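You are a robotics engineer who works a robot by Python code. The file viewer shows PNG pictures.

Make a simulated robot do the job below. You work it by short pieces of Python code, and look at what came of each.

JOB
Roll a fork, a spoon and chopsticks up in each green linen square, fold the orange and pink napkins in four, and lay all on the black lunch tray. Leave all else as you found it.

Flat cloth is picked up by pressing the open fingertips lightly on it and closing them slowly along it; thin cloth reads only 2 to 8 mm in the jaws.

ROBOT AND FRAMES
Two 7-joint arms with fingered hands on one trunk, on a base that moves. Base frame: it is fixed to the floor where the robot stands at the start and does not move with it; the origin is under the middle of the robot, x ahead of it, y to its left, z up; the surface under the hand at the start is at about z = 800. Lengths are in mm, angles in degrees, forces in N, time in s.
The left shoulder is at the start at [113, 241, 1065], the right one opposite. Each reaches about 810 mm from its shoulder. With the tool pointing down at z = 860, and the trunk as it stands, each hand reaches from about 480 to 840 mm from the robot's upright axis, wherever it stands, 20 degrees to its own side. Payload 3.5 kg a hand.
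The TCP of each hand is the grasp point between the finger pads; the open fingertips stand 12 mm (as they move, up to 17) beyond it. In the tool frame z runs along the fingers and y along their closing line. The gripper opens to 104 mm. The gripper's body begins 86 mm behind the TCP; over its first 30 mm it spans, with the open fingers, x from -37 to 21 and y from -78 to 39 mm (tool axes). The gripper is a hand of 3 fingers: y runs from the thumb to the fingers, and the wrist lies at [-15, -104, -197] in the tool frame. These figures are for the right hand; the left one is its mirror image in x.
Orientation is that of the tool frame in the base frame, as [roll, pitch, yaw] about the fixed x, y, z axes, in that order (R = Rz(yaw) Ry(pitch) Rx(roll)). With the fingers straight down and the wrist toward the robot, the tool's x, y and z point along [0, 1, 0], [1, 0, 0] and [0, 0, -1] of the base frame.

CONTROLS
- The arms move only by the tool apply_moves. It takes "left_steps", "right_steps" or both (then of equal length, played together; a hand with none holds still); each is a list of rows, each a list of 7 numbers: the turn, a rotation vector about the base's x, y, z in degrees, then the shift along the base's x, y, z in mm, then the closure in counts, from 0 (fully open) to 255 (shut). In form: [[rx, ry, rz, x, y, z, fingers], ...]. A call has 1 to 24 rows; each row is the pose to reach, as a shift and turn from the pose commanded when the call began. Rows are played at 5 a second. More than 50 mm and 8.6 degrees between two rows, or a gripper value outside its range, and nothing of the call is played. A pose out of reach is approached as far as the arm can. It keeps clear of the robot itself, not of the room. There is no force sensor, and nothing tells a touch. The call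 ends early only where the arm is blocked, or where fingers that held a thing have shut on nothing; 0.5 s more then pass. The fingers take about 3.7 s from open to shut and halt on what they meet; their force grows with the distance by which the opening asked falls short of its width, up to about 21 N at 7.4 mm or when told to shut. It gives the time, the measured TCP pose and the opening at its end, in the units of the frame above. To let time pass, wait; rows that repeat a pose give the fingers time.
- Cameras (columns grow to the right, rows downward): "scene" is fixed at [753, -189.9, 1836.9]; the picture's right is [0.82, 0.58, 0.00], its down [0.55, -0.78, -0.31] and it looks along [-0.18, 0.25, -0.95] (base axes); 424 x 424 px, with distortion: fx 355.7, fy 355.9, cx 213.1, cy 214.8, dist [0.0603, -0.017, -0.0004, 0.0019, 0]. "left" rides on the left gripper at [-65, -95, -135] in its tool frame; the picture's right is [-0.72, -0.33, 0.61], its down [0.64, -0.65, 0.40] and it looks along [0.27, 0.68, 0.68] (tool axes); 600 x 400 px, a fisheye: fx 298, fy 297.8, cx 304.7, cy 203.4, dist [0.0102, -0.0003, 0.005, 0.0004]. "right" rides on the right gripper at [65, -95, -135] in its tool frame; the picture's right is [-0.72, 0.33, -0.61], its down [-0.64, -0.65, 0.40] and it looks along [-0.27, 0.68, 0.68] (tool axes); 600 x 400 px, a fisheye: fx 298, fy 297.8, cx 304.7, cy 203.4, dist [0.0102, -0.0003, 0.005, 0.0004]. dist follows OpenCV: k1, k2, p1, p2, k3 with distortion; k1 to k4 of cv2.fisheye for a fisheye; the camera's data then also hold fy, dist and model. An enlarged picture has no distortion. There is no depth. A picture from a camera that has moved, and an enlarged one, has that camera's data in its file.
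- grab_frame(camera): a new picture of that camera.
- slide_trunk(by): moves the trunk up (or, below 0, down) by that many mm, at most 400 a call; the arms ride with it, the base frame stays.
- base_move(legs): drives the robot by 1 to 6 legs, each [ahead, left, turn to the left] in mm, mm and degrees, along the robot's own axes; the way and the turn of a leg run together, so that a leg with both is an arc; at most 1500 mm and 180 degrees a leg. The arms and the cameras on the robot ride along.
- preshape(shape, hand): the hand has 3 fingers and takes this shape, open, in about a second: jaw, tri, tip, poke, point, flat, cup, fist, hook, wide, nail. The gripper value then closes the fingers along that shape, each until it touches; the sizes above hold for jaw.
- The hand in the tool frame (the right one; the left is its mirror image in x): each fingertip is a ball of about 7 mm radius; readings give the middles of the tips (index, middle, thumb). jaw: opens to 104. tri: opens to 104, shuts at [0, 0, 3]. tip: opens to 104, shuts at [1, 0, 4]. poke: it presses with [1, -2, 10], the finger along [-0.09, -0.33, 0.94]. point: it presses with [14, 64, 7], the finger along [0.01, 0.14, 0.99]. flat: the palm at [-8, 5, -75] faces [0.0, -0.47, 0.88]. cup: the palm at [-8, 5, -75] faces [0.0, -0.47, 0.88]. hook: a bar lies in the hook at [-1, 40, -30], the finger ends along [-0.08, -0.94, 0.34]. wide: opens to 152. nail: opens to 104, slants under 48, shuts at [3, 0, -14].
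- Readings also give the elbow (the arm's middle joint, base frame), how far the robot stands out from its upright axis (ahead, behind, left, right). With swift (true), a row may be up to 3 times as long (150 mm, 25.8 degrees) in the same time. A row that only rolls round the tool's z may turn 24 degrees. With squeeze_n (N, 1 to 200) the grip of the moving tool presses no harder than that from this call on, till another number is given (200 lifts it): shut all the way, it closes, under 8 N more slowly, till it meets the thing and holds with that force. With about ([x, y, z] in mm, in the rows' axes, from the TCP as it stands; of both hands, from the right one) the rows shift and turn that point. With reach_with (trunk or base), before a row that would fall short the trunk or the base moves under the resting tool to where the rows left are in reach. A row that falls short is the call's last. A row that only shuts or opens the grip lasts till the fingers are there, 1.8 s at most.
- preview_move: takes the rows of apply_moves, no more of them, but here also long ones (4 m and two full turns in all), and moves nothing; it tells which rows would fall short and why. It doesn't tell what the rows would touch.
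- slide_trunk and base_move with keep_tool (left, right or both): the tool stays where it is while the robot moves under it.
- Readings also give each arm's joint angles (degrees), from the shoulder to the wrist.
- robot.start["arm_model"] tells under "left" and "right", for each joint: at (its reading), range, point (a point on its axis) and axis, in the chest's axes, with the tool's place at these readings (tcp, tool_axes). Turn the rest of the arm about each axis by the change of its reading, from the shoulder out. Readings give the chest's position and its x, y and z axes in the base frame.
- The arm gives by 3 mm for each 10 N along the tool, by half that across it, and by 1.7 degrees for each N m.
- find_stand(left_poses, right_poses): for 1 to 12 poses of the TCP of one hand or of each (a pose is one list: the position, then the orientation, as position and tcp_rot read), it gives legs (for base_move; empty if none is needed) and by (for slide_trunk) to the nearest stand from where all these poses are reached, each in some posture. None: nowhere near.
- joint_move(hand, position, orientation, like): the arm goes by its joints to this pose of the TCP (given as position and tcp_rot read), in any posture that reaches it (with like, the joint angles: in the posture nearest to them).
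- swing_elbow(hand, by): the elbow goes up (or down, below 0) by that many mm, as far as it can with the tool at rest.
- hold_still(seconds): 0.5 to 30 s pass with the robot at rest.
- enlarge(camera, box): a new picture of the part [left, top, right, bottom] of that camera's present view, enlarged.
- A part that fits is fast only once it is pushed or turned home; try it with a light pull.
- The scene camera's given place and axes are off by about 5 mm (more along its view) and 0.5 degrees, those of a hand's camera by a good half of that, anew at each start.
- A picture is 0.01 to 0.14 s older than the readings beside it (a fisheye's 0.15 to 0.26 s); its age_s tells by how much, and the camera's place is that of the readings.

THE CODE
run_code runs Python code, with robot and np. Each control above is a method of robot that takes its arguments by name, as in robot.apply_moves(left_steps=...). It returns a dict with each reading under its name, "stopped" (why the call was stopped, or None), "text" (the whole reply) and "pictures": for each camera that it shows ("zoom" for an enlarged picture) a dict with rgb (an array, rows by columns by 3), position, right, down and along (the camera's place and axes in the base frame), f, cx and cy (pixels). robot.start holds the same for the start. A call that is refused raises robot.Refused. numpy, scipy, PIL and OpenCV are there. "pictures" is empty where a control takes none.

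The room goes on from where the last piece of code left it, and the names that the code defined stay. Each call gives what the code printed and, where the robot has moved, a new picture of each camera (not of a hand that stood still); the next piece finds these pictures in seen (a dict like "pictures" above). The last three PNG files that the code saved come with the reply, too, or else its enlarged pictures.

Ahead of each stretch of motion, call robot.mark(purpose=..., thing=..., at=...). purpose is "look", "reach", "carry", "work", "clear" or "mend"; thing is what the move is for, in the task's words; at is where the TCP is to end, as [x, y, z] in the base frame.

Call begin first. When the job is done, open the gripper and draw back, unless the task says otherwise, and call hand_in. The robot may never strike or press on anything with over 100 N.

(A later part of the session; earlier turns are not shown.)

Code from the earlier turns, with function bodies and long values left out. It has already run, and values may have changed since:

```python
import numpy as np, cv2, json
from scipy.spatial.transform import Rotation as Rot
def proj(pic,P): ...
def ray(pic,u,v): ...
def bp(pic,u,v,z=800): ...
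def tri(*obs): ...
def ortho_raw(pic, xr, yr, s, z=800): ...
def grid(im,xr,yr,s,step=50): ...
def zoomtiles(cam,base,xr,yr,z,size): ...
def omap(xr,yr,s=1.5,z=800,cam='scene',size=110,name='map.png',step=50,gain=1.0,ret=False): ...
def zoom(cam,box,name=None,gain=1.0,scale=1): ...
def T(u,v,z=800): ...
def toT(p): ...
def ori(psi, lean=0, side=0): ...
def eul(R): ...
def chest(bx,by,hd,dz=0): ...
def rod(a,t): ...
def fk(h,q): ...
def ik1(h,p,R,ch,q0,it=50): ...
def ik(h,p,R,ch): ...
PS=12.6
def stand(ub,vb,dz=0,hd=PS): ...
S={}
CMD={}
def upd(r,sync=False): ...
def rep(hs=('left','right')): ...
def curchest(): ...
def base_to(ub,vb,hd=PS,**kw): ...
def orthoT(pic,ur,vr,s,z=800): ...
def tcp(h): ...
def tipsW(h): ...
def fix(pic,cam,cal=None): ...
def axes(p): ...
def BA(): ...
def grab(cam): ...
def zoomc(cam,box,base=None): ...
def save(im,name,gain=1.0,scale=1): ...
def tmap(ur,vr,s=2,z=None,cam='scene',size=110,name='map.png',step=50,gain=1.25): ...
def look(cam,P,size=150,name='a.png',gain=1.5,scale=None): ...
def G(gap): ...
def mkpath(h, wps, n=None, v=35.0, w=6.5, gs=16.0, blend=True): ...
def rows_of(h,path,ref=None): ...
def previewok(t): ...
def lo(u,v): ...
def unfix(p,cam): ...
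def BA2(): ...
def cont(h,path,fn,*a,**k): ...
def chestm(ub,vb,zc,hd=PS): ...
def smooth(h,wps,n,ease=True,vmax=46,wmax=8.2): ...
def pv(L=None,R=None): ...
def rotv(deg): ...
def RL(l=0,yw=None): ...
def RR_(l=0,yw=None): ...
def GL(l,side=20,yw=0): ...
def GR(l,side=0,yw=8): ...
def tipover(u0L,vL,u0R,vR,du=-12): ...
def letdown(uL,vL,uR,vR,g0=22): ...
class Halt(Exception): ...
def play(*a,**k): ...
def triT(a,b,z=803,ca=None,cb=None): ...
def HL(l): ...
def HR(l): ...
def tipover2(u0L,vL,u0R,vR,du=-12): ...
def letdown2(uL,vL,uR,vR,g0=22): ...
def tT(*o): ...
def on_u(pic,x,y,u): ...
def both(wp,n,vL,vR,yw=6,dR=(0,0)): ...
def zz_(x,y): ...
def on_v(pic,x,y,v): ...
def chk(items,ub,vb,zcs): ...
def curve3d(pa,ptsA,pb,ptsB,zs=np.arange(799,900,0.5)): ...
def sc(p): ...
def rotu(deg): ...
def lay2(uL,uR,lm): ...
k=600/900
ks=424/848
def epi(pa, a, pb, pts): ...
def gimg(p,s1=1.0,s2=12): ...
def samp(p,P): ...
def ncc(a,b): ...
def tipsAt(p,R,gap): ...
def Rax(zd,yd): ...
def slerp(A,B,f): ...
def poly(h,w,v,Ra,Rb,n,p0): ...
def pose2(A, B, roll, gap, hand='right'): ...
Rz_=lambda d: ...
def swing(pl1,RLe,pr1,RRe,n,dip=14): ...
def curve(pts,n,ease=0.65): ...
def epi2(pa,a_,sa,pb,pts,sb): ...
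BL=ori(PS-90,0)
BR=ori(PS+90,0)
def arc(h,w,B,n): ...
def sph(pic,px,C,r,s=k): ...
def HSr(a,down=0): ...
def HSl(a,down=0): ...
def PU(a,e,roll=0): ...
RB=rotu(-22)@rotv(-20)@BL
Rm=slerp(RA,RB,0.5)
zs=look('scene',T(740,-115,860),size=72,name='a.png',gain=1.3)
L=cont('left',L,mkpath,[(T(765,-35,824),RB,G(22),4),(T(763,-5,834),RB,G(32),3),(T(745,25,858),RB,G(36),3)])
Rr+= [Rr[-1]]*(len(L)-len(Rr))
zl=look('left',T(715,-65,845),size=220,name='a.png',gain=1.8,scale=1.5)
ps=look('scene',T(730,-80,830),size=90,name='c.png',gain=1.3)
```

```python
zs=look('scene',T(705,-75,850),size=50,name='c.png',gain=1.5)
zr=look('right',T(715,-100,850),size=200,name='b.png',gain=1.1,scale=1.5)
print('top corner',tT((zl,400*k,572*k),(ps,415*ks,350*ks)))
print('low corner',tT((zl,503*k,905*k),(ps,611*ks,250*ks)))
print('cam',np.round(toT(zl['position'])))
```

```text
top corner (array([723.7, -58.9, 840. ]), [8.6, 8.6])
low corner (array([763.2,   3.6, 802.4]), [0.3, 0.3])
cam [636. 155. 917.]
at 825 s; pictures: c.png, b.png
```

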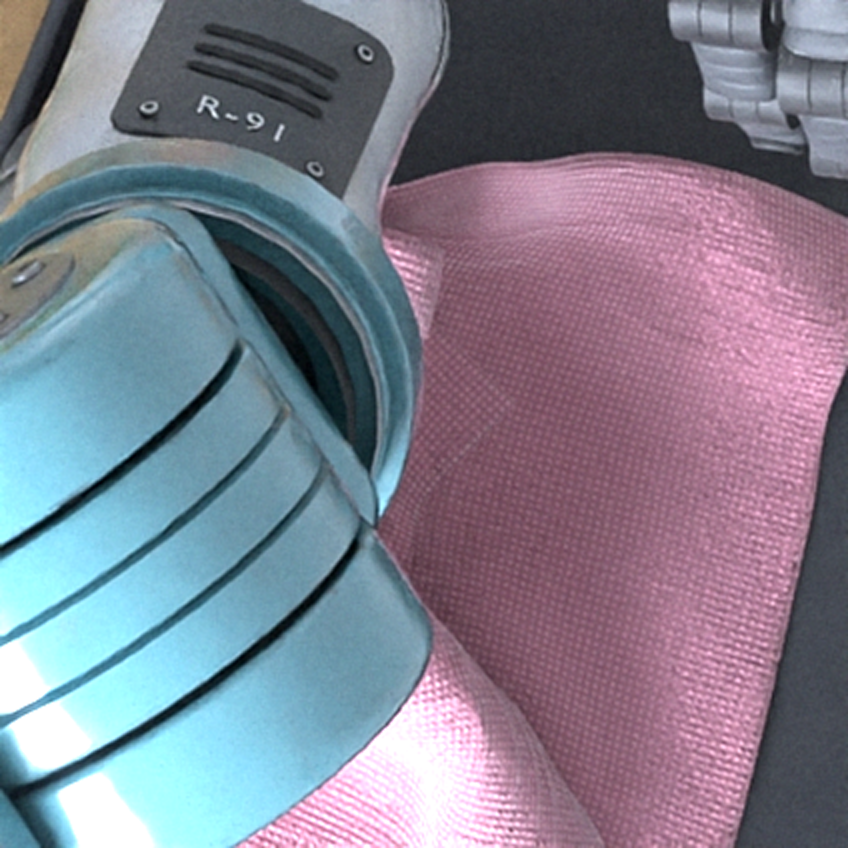

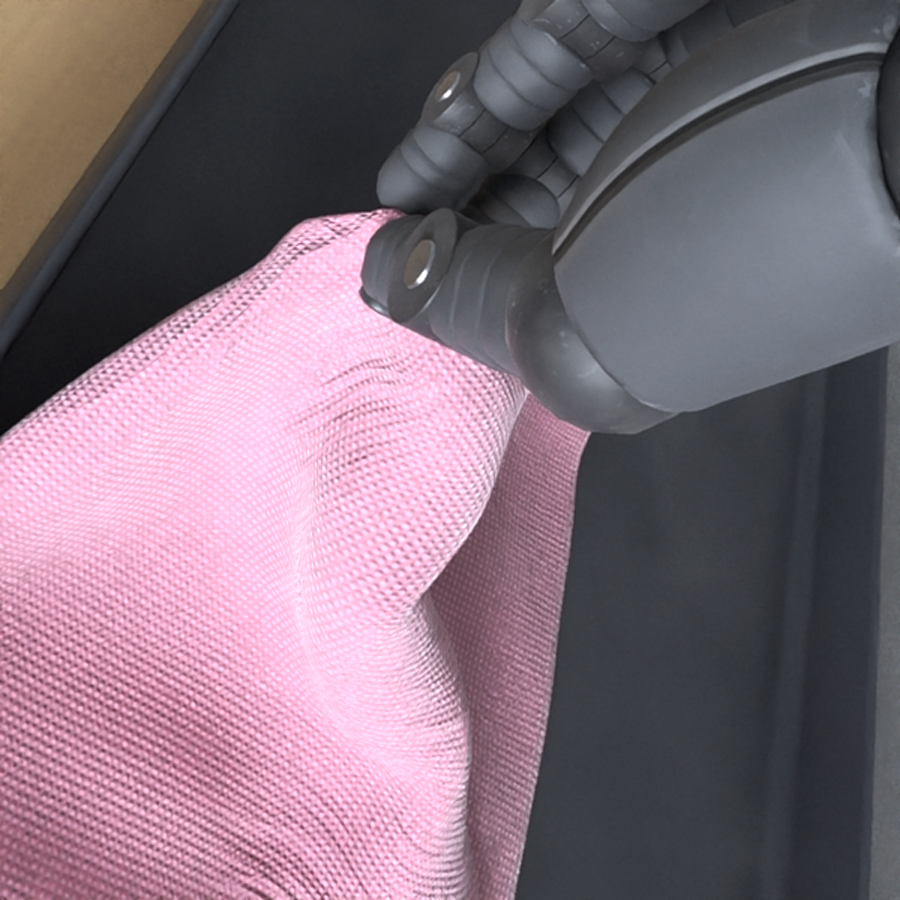

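```python
for z in (806,815,825,835): print(z,np.round(toT(bp(zs,510*ks,405*ks,z))),np.round(toT(bp(zs,415*ks,495*ks,z))),np.round(toT(bp(zs,440*ks,345*ks,z))))
print('hump',np.round(toT(bp(zs,440*ks,255*ks,890))),np.round(toT(bp(zs,428*ks,335*ks,885))))
robot.mark(purpose='reach',thing='pink napkin: upper corner',at=[float(x) for x in T(712,0,815)])
r=robot.preshape(shape='point',hand='left'); upd(r,True); rep()
print(r['text'][:1500])
```

```text
806 [717. -52. 806.] [707. -73. 806.] [701. -46. 806.]
815 [716. -54. 815.] [707. -76. 815.] [701. -49. 815.]
825 [716. -57. 825.] [707. -79. 825.] [701. -52. 825.]
835 [716. -60. 835.] [706. -81. 835.] [701. -55. 835.]
hump [696. -56. 890.] [698. -68. 885.]
left T [744.   24.9 857.9] err [0. 0. 0.] rot err 0.0 gap 0.0 g 167 tips [[-14.4, 64.2, -1.3], [9.4, -6.5, -54.6], [-17.3, 32.8, -27.8]] q [97, 49, -105, 61, -16, 56, 65] elb [ 425.  218. 1080.]
right T [653.4 -70.1 896.9] err [0. 0. 0.] rot err 0.0 gap 5.0 g 255 tips [[4.2, 9.4, 2.3], [-12.0, 8.0, 3.2], [1.1, -6.1, 0.9]] q [100, -9, -88, 50, 108, -59, -37] elb [ 501. -399. 1096.]
t 826.7 stopped None
t: 826.7
left_position: [720.7, 186.6, 857.9]
left_tcp_rot: [157.1, -18.4, 20.3]
left_finger_gap: 0.0
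left_shape: point
left_fingertips: [[-14.4, 64.2, -1.3], [9.4, -6.5, -54.6], [-17.3, 32.8, -27.8]]
left_joint angles: [97.2, 49.2, -104.9, 61.1, -16.1, 55.9, 65.4]
left_elbow: [367.0, 305.0, 1080.0]
right_position: [653.0, 74.1, 896.9]
right_tcp_rot: [180.0, 0.1, -167.5]
right_finger_gap: 5.0
right_shape: jaw
right_fingertips: [[4.2, 9.4, 2.3], [-12.0, 8.0, 3.2], [1.1, -6.1, 0.9]]
right_joint angles: [100.0, -9.0, -88.4, 50.4, 107.9, -58.8, -36.6]
right_elbow: [576.0, -280.0, 1096.0]
trunk travel left (down, up): [-206.0, 548.0]
robot x, y, heading: [157.5, -204.5, 12.5]
stands out: [640.0, 240.0, 520.0, 300.0]
chest position: [234.7, -186.6, 1111.8]
chest axes: [[0.9534, 0.2115, -0.2152], [-0.2166, 0.9763, 0.0], [0.2101, 0.0466, 0.9766]]
at 827 s; pictures: scene, left
```

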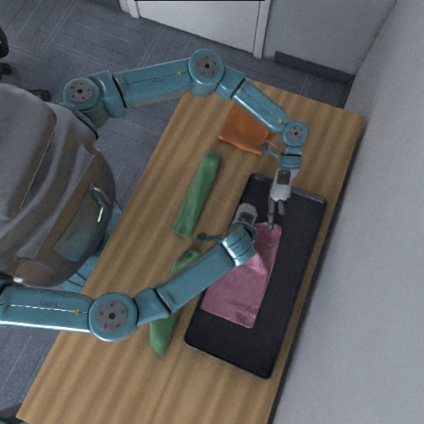

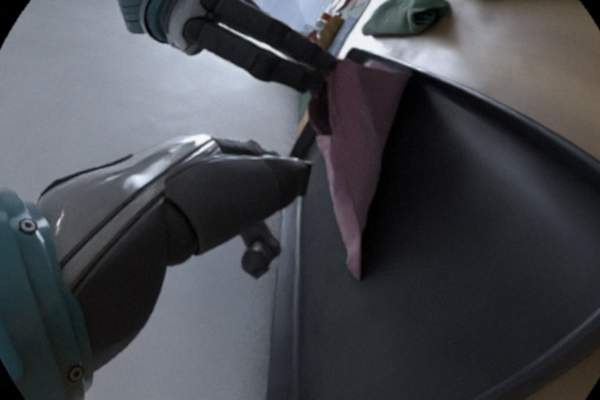

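```python
TIP=np.array([-14.4,64.2,-1.3])
def tipP(u,v,z,R): return T(u,v,z)-R@TIP
Rp=rotu(-4)@rotv(2)@BL
g0=CMD['left'][2]
print('tip now',np.round(toT(CMD['left'][0]+CMD['left'][1]@TIP)))
L=smooth('left',[(tipP(718,-60,862,slerp(RB,Rp,0.8)),slerp(RB,Rp,0.8),g0),(tipP(710,-61,826,Rp),Rp,g0),(tipP(704,-61,810.5,Rp),Rp,g0)],12)
Rr=smooth('right',[(T(642,-64,886),BR,255),(T(642,-58,868),BR,255)],len(L))
pv(L,Rr)
robot.mark(purpose='mend',thing='pink napkin: upper corner',at=[float(x) for x in L[-1][0]])
play(L,Rr)
zs=look('scene',T(715,-60,830),size=60,name='c.png',gain=1.5)
zl=look('left',T(710,-55,825),size=200,name='a.png',gain=2.2,scale=1.5)
zr=look('right',T(715,-80,830),size=200,name='b.png',gain=1.2,scale=1.5)
```

```text
tip now [730. -36. 878.]
every row is in reach
left T [719.3   2.8 805.4] err [ 1.  -0.1  1.2] rot err 0.6 gap 96.1 g 167 tips [[-14.2, 63.2, -0.5], [10.8, -7.3, -56.8], [-17.9, 30.5, -27.1]] q [100, 32, -117, 46, -26, 69, 84] elb [ 477.  144. 1084.]
right T [642.8 -58.1 868. ] err [ 0.8 -0.1  0. ] rot err 0.1 gap 5.0 g 255 tips [[4.2, 9.4, 2.3], [-12.0, 8.0, 3.2], [1.1, -6.1, 0.9]] q [97, -10, -90, 51, 105, -56, -36] elb [ 497. -392. 1080.]
t 829.5 stopped None
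at 830 s; pictures: scene, right, left, c.png, a.png, b.png
```

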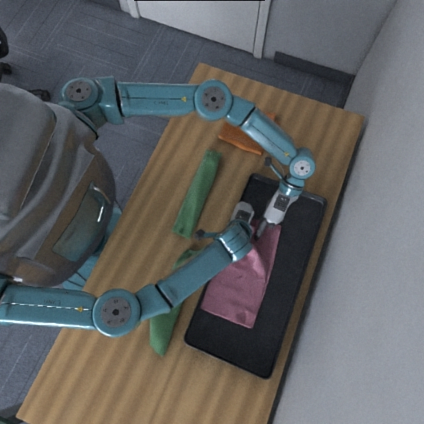

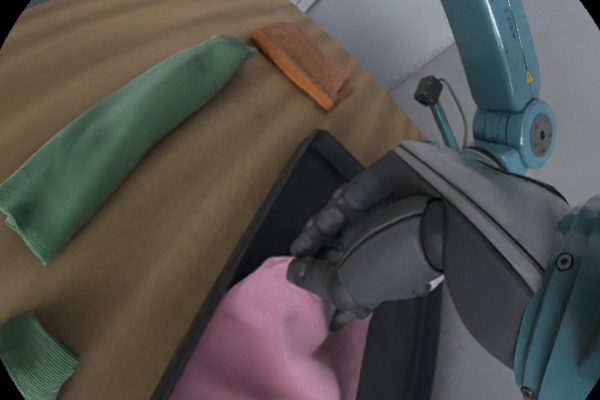

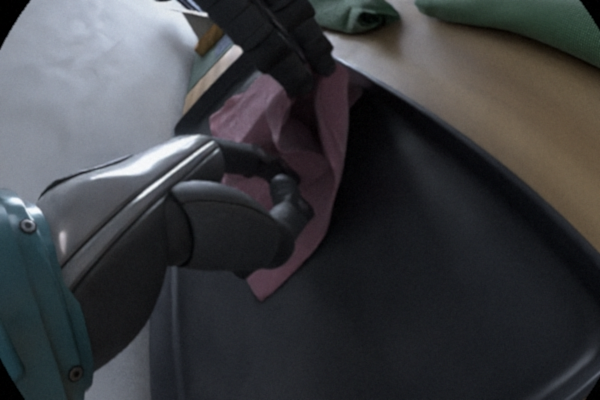

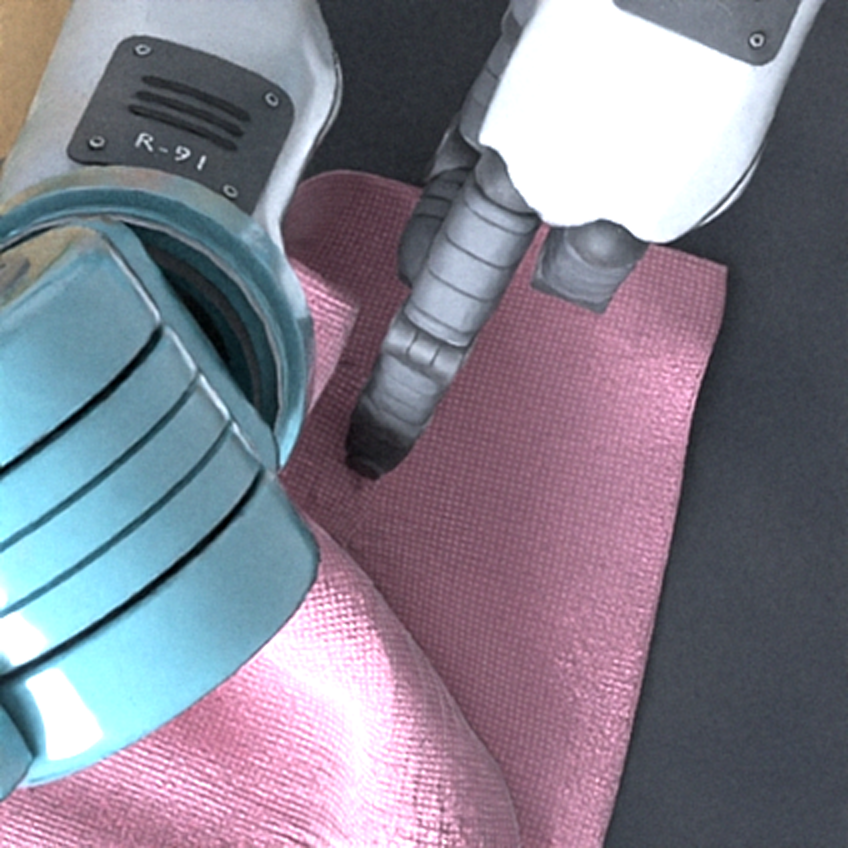

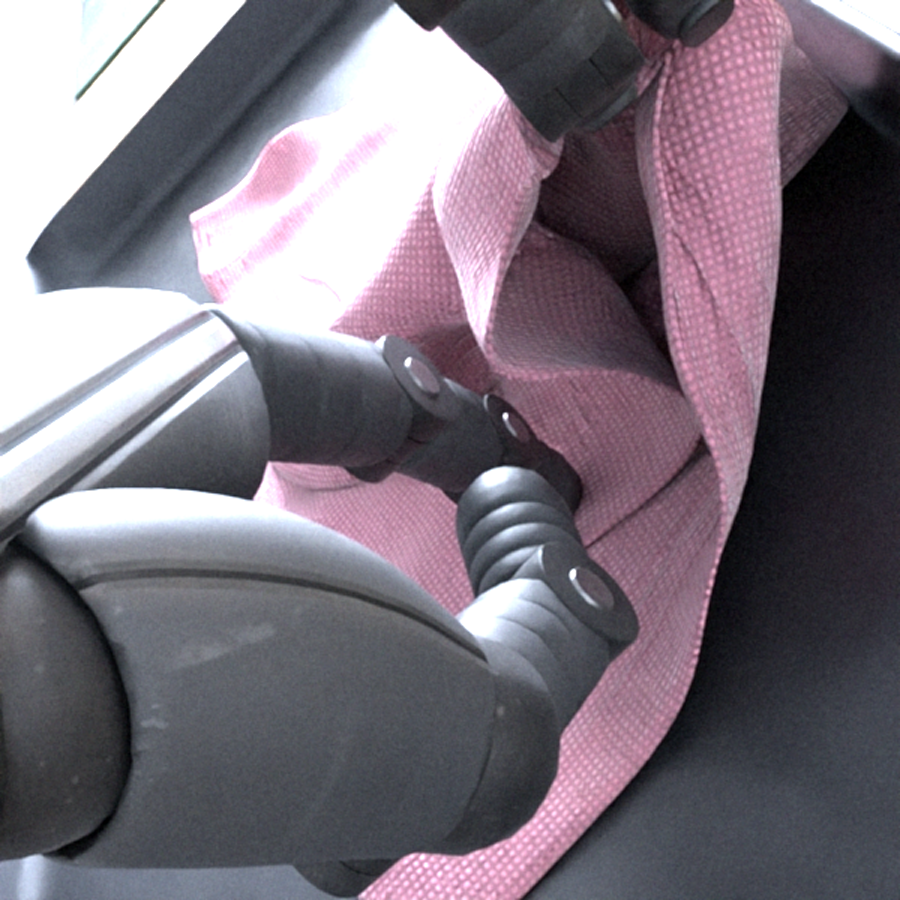

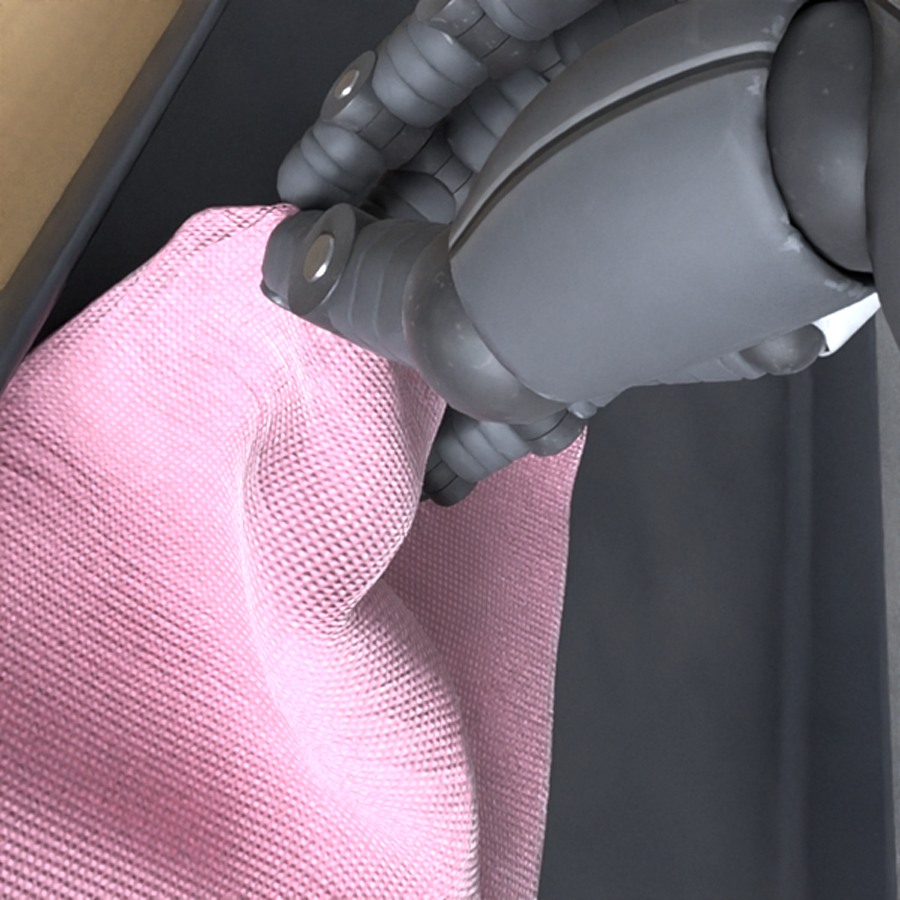

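```python
Rp2=rotu(-6)@rotv(-2)@BL
L=smooth('left',[(tipP(724,-42,810.7,Rp2),Rp2,g0)],6)
Rr=smooth('right',[(T(643,-46,862),BR,255)],len(L))
play(L,Rr)
zs=look('scene',T(715,-60,830),size=60,name='c.png',gain=1.5)
zl=look('left',T(720,-45,825),size=200,name='a.png',gain=2.0,scale=1.5)
```

```text
left T [737.9  20.7 804.4] err [-0.5 -1.   1.2] rot err 0.9 gap 0.0 g 167 tips [[-14.7, 61.9, -0.3], [10.8, -7.3, -56.8], [-17.9, 30.5, -27.1]] q [97, 31, -114, 36, -24, 72, 77] elb [ 480.  138. 1071.]
right T [643.3 -45.9 862.6] err [0.3 0.1 0.6] rot err 0.1 gap 5.0 g 255 tips [[4.2, 9.4, 2.3], [-12.0, 8.0, 3.2], [1.1, -6.1, 0.9]] q [96, -14, -89, 46, 105, -56, -38] elb [ 492. -375. 1076.]
t 831.3 stopped None
at 831 s; pictures: scene, right, left, c.png, a.png
```

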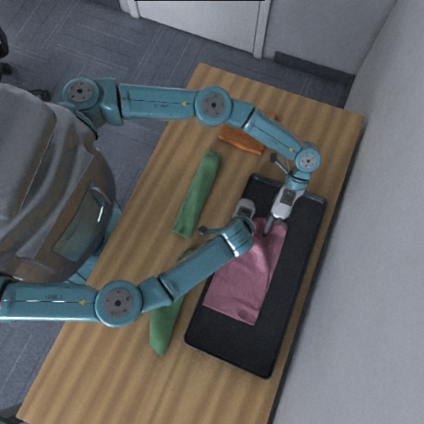

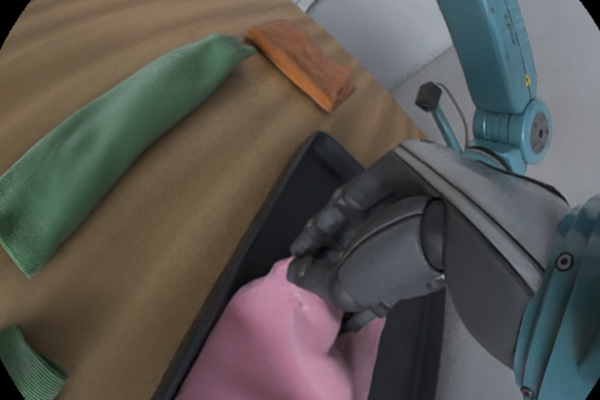

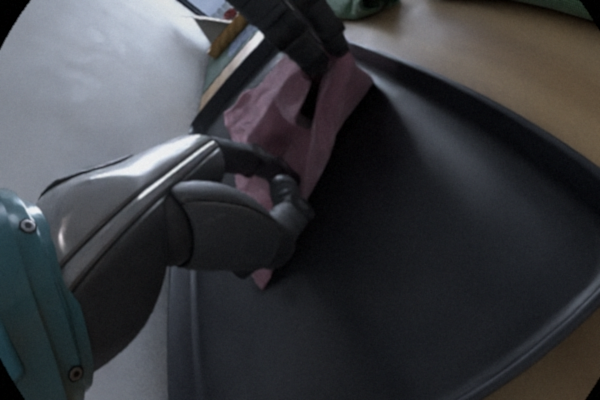

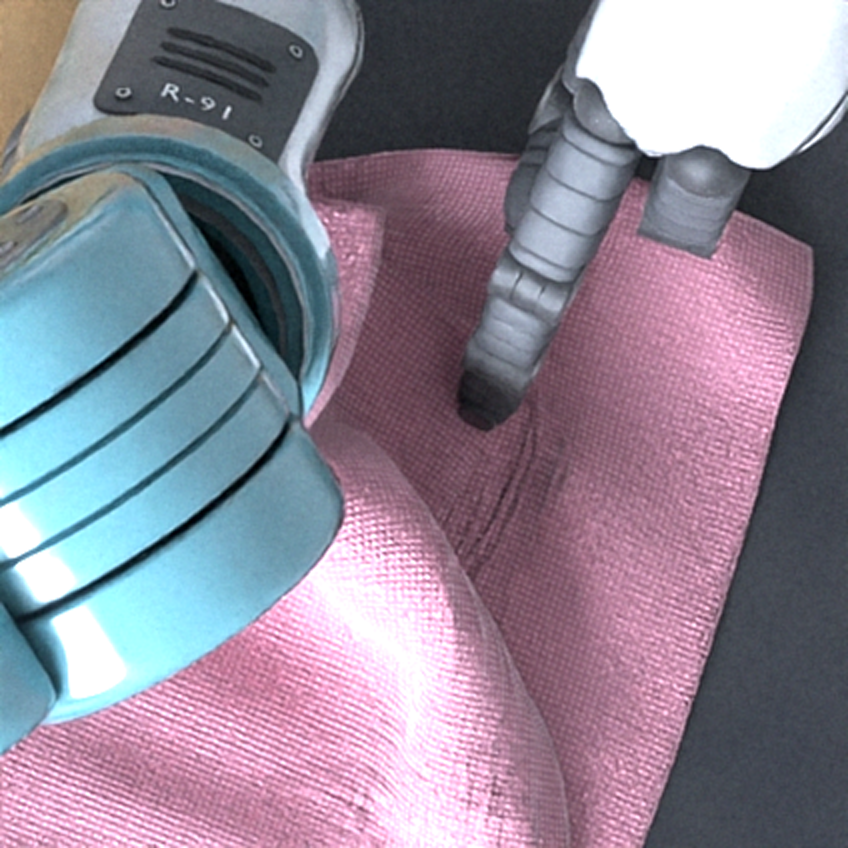

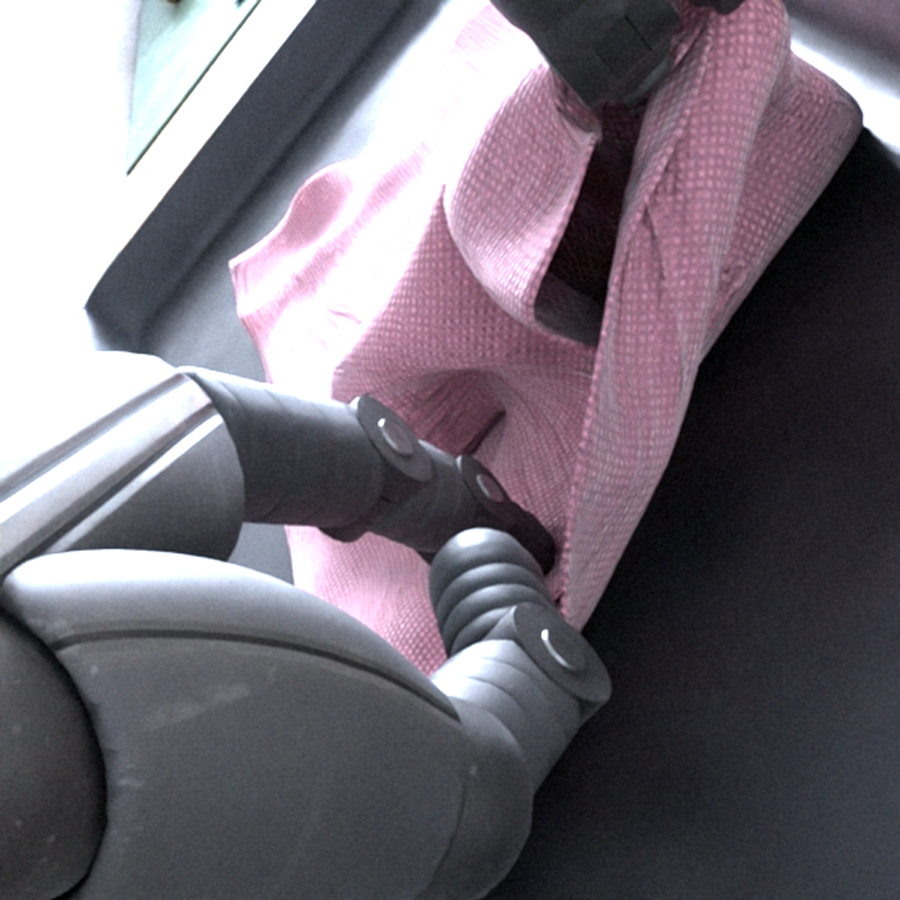

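```python
robot.mark(purpose='mend',thing='pink napkin: hold the strip down',at=[float(x) for x in T(648,-130,812.5)])
Rr=smooth('right',[(T(645,-18,842),BR,255),(T(646,-6,818),BR,255)],7)
Rr=cont('right',Rr,mkpath,[(T(646,-6,820),BR,G(22),4),(T(646,-10,846),BR,G(22),2)])
Rr=cont('right',Rr,smooth,[(T(648,-70,866),BR,G(18)),(T(650,-125,845),BR,G(14))],6)
play(None,Rr)
zs=look('scene',T(705,-70,820),size=90,name='c.png',gain=1.4)
zl=look('left',T(690,-45,825),size=260,name='a.png',gain=1.6,scale=1.5)
zr=look('right',T(690,-90,820),size=260,name='b.png',gain=1.2,scale=1.5)
```

```text
PREVIEW 0 19 right hand would fall short: row 4, 5, 6, 7, 8, 9, 10, 11, 12, 13 (row 4: joint 2 at its end (1 is at the shoulder); short by 4.0 mm and 0.0 degrees; another posture of the arm reaches the last pose; with reach_with the robot looks for a place from which the rows are in reach)
right fingertips at the last pose, as now bent (base frame): [[656.0, 28.0, 842.0], [672.0, 31.0, 842.0], [663.0, 14.0, 844.0]]
Traceback (most recent call last):
  File "code364", line 6, in <module>
    play(None,Rr)
    ~~~~^^^^^^^^^
  File "code73", line 6, in play
    if r is None: raise Halt('stopped')
                  ^^^^^^^^^^^^^^^^^^^^^
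Halt: stopped
at 831 s; pictures: scene
```

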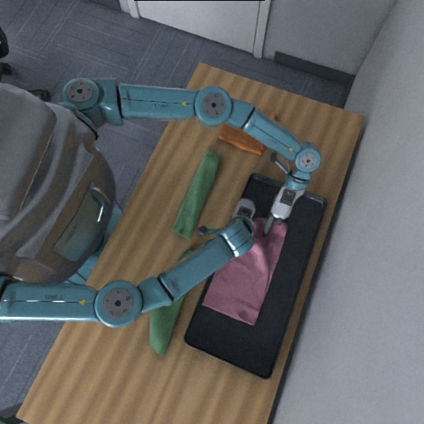

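```python
BR2=rotu(16)@BR
Rr=smooth('right',[(T(645,-22,842),rotu(10)@BR,255),(T(646,-10,819),BR2,255)],7)
Rr=cont('right',Rr,mkpath,[(T(646,-10,823),BR2,G(22),4),(T(646,-14,848),BR2,G(22),2)])
Rr=cont('right',Rr,smooth,[(T(648,-70,866),rotu(6)@BR,G(18)),(T(650,-125,845),BR,G(14))],6)
pv(None,Rr)
play(None,Rr)
zs=look('scene',T(705,-70,820),size=90,name='c.png',gain=1.4)
zl=look('left',T(690,-45,825),size=260,name='a.png',gain=1.6,scale=1.5)
zr=look('right',T(690,-90,820),size=260,name='b.png',gain=1.2,scale=1.5)
```

```text
every row is in reach
right T [ 650.8 -123.8  845.1] err [0.8 1.2 0.1] rot err 0.3 gap 16.6 g 221 tips [[5.8, 14.1, 4.4], [-10.6, 14.3, 4.4], [-0.2, -14.6, 2.7]] q [95, 2, -91, 63, 106, -54, -37] elb [ 508. -457. 1068.]
t 836.2 stopped None
at 836 s; pictures: scene, right, c.png, a.png, b.png
```

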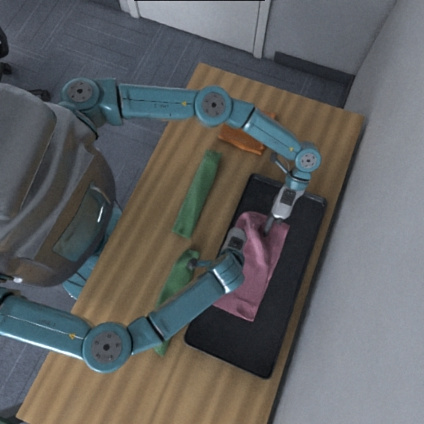

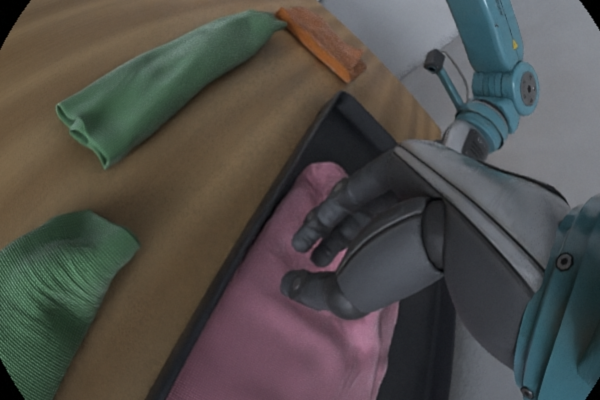

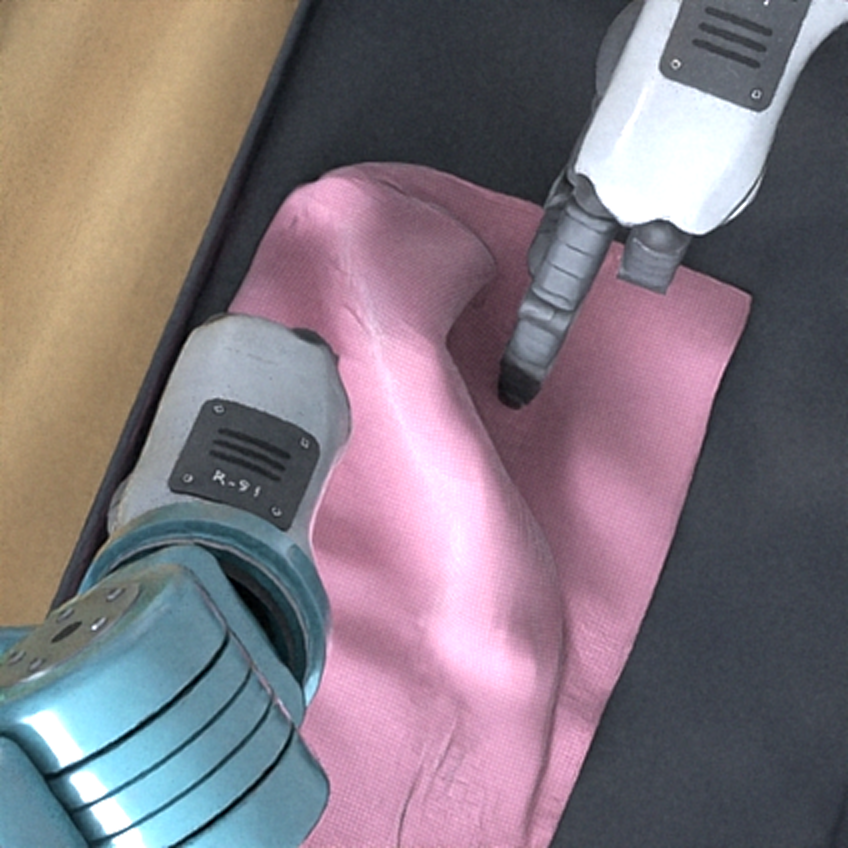

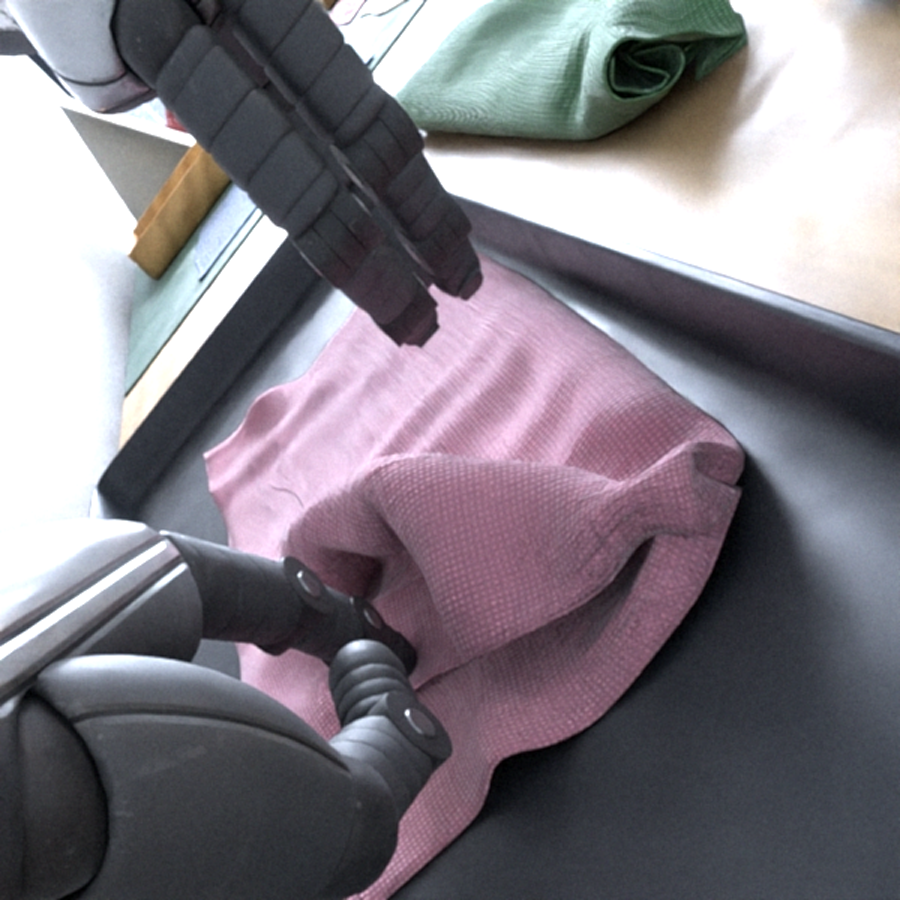

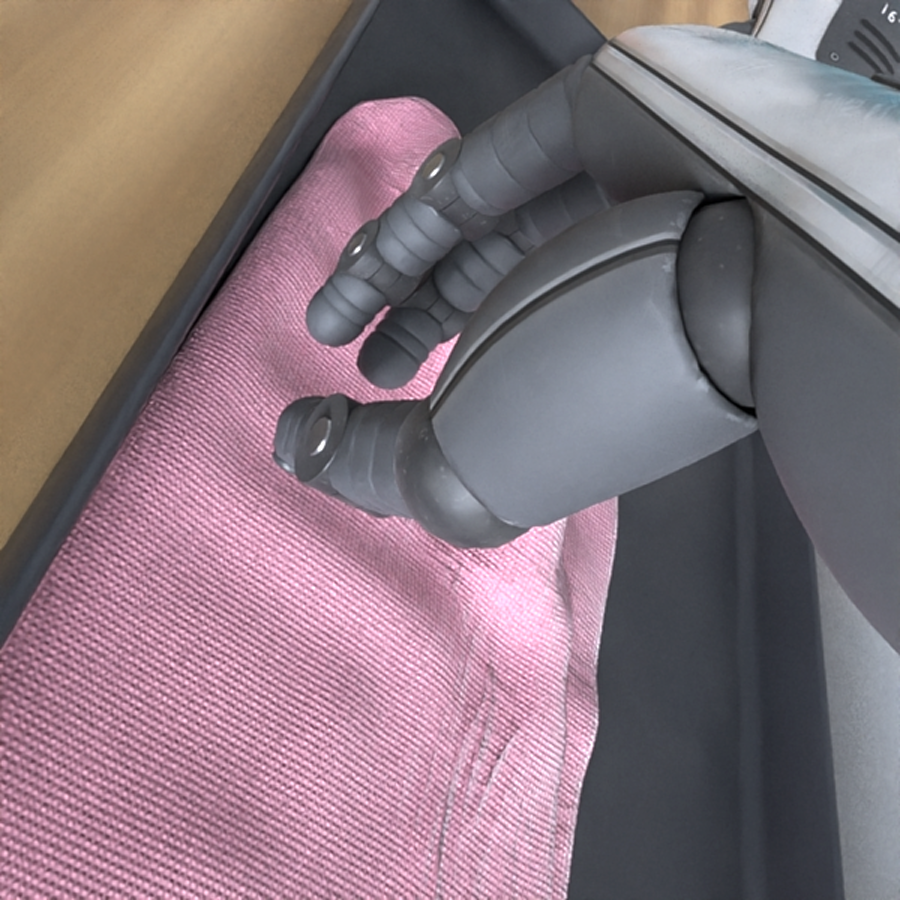

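```python
print('low corner',np.round(toT(bp(zs,750*ks,296*ks,805))),'hem',np.round(toT(bp(zs,640*ks,620*ks,805))),'end',np.round(toT(bp(zs,540*ks,205*ks,805))),'crease',np.round(toT(bp(zs,230*ks,312*ks,812))))
Rr=smooth('right',[(T(662,-122,811.5),BR,G(14))],4)
L=[CMD['left']]*len(Rr)
Rp3=rotu(-8)@rotv(-8)@BL
L2=smooth('left',[(tipP(746,-20,811.5,Rp3),Rp3,g0)],6)
play(L+L2,Rr+[Rr[-1]]*len(L2))
zs=look('scene',T(725,-50,820),size=72,name='c.png',gain=1.4)
zl=look('left',T(730,-35,815),size=220,name='a.png',gain=1.6,scale=1.5)
```

```text
low corner [784.  15. 805.] hem [786. -98. 805.] end [711.  19. 805.] crease [631. -56. 812.]
left T [759.9  42.5 804.4] err [-0.6 -1.2  1.1] rot err 0.8 gap 96.1 g 167 tips [[-13.1, 61.8, -0.3], [10.8, -7.3, -56.8], [-17.9, 30.5, -27.1]] q [94, 28, -110, 24, -22, 76, 69] elb [ 483.  125. 1055.]
right T [ 662.9 -119.8  814.8] err [0.9 2.2 3.3] rot err 0.5 gap 13.0 g 221 tips [[6.5, 10.9, 2.9], [-11.2, 11.7, 2.5], [-0.9, -9.2, 1.1]] q [91, -1, -90, 54, 106, -54, -43] elb [ 502. -439. 1048.]
t 838.7 stopped None
at 840 s; pictures: scene, right, left, c.png, a.png
```

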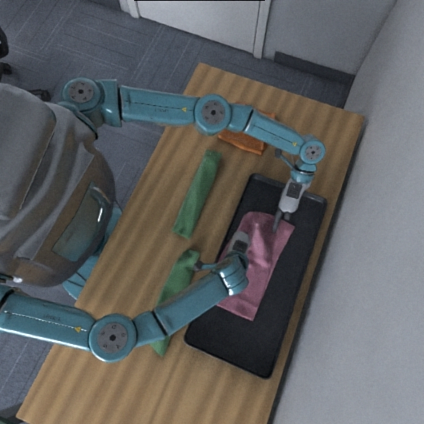

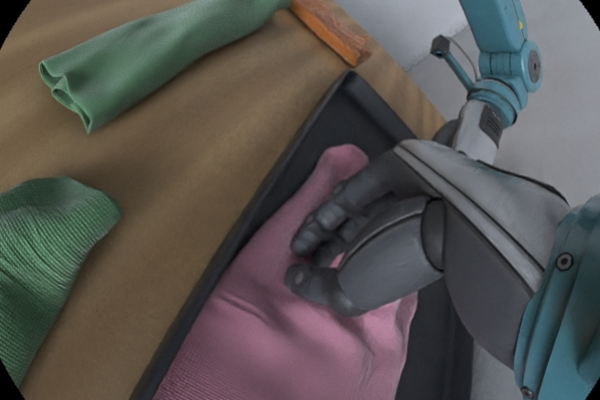

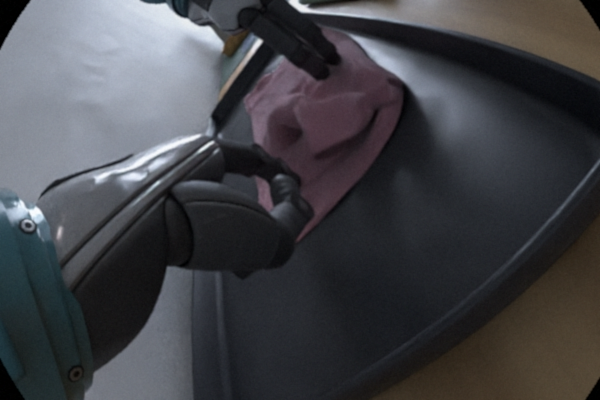

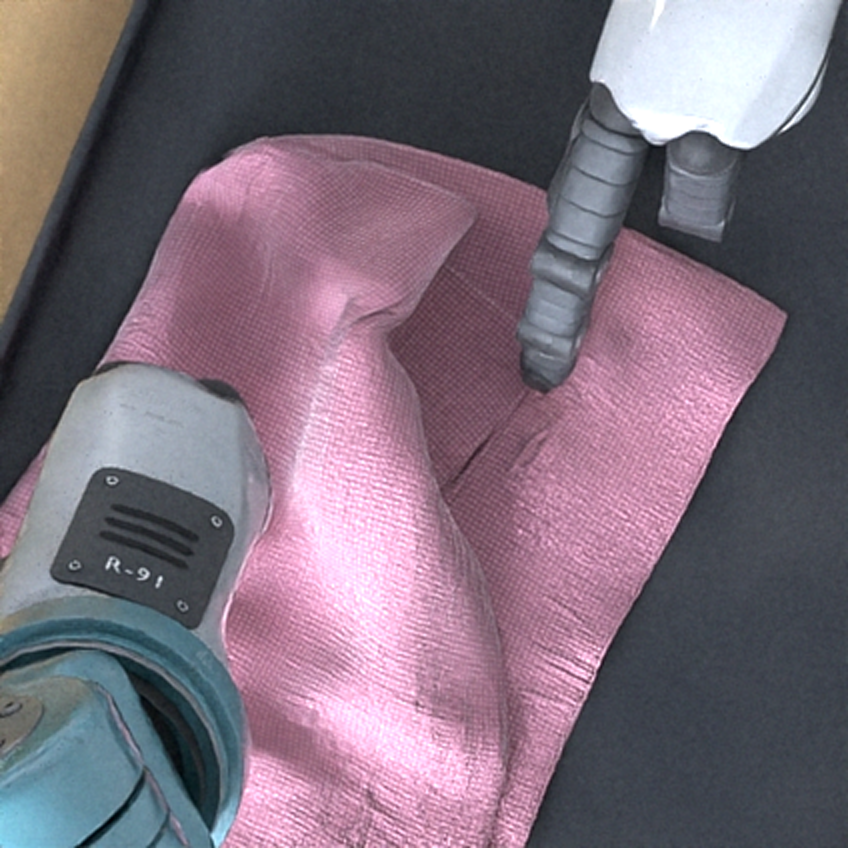

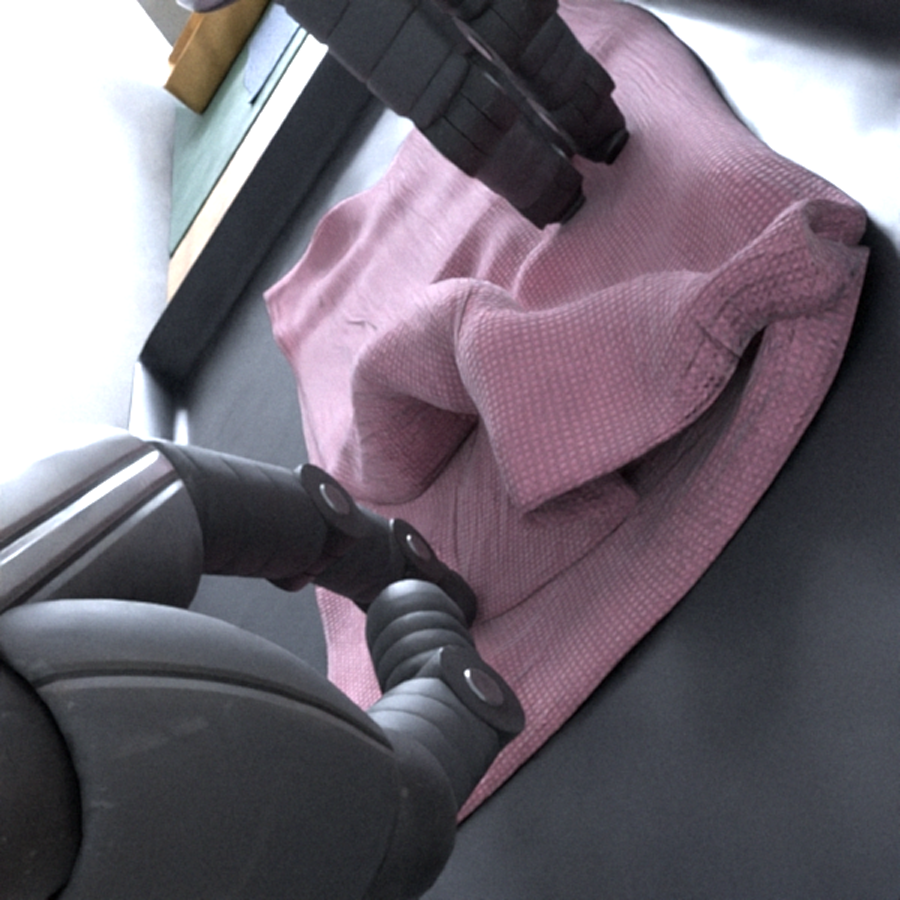

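```python
for nm,p,z in [('low corner',(788,315),805),('top corner',(553,358),807),('top end',(445,265),807),('top hem',(450,490),808),('crestA',(475,215),820),('crestA2',(390,335),828),('P1',(265,140),818),('low end',(545,190),805),('low hem',(600,665),805),('cone',(500,620),825),('cone2',(400,470),835)]:
    print(nm,np.round(toT(bp(zs,p[0]*ks,p[1]*ks,z))))
print('tip',np.round(toT(np.array(S['left_position'])+Rot.from_euler('xyz',S['left_tcp_rot'],degrees=True).as_matrix()@np.array(S['left_fingertips'][0]))))
print('A',tT((zl,525*k,512*k),(zs,475*ks,215*ks)))
print('B',tT((zl,458*k,350*k),(zs,390*ks,335*ks)))
print('C',tT((zl,470*k,282*k),(zs,345*ks,322*ks)))
```

```text
low corner [800.  17. 805.]
top corner [748. -17. 807.]
top end [714.  -4. 807.]
top hem [736. -60. 808.]
crestA [716.   7. 820.]
crestA2 [707. -34. 828.]
P1 [659.   6. 818.]
low end [731.  26. 805.]
low hem [786. -88. 805.]
cone [758. -91. 825.]
cone2 [721. -68. 835.]
tip [746. -19. 812.]
A (array([715.8,   5.8, 823.3]), [0.5, 0.5])
B (array([707. , -35.8, 834.5]), [0.2, 0.2])
C (array([695.6, -38.5, 839.8]), [0.1, 0.1])
at 840 s; pictures: none, as the robot has not moved
```

```python
Rp4=rotu(-8)@rotv(-2)@BL
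L=smooth('left',[(tipP(741,-22,821,Rp3),Rp3,g0),(tipP(727,-31,821,Rp4),Rp4,g0),(tipP(723,-33,810.5,Rp4),Rp4,g0)],8)
BR3=rotu(4)@BR
Rr=smooth('right',[(T(661,-114,828),BR,G(14)),(T(659,-84,830),BR3,G(14)),(T(658,-76,812),BR3,G(14))],len(L))
Rp5=rotu(-10)@rotv(-14)@BL
L2=cont('left',L,smooth,[(tipP(766,-5,810.5,Rp5),Rp5,g0)],9)
Rr+=[Rr[-1]]*(len(L2)-len(Rr))
play(L2,Rr)
zs=look('scene',T(735,-40,820),size=72,name='c.png',gain=1.4)
zl=look('left',T(745,-25,815),size=220,name='a.png',gain=1.6,scale=1.5)
```

```text
PREVIEW 0 17 left hand would fall short: row 17 (row 17: the arm is stretched; short by 6.0 mm and 1.0 degrees; the last pose is in reach with the trunk moved by -100.0 mm; with reach_with the robot looks for a place from which the rows are in reach)
left fingertips at the last pose, as now bent (base frame): [[749.0, 164.0, 810.0], [741.0, 243.0, 857.0], [731.0, 197.0, 828.0]]
right fingertips at the last pose, as now bent (base frame): [[651.0, 81.0, 809.0], [668.0, 84.0, 810.0], [661.0, 61.0, 809.0]]
Traceback (most recent call last):
  File "code368", line 9, in <module>
    play(L2,Rr)
    ~~~~^^^^^^^
  File "code73", line 6, in play
    if r is None: raise Halt('stopped')
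                  ^^^^^^^^^^^^^^^^^^^^^
Halt: stopped
at 840 s; pictures: scene
```

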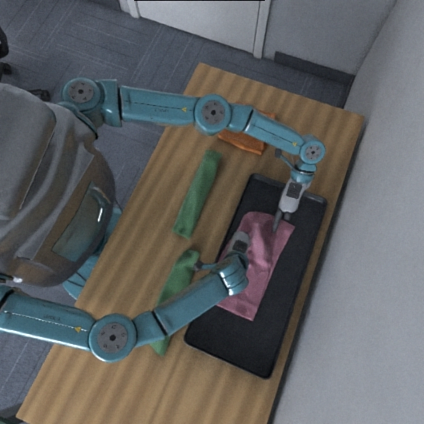

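```python
Rp4=rotu(-6)@rotv(-3)@ori(PS-84)
L=smooth('left',[(tipP(741,-22,821,Rp3),Rp3,g0),(tipP(727,-31,821,Rp4),Rp4,g0),(tipP(723,-33,810.5,Rp4),Rp4,g0)],8)
Rr=smooth('right',[(T(661,-114,828),BR,G(14)),(T(659,-84,830),BR3,G(14)),(T(658,-76,812),BR3,G(14))],len(L))
Rp5=rotu(-6)@rotv(-14)@ori(PS-76)
L2=cont('left',L,smooth,[(tipP(766,-5,810.5,Rp5),Rp5,g0)],9)
Rr+=[Rr[-1]]*(len(L2)-len(Rr))
play(L2,Rr)
zs=look('scene',T(735,-40,820),size=72,name='c.png',gain=1.4)
zl=look('left',T(745,-25,815),size=220,name='a.png',gain=1.6,scale=1.5)
```

```text
left T [764.6  60.1 803.5] err [-0.2 -0.1  1.5] rot err 0.6 gap 96.1 g 167 tips [[-13.9, 62.3, 0.1], [10.8, -7.3, -56.8], [-17.9, 30.5, -27.1]] q [98, 43, -113, 53, -22, 50, 78] elb [ 446.  193. 1079.]
right T [659.1 -74.5 817.1] err [1.1 1.5 5.1] rot err 0.3 gap 14.4 g 221 tips [[6.3, 13.9, 4.3], [-11.0, 13.5, 3.5], [-0.5, -15.1, 3.1]] q [89, -8, -87, 47, 105, -52, -46] elb [ 494. -404. 1040.]
t 843.5 stopped None
at 844 s; pictures: scene, right, left, c.png, a.png
```

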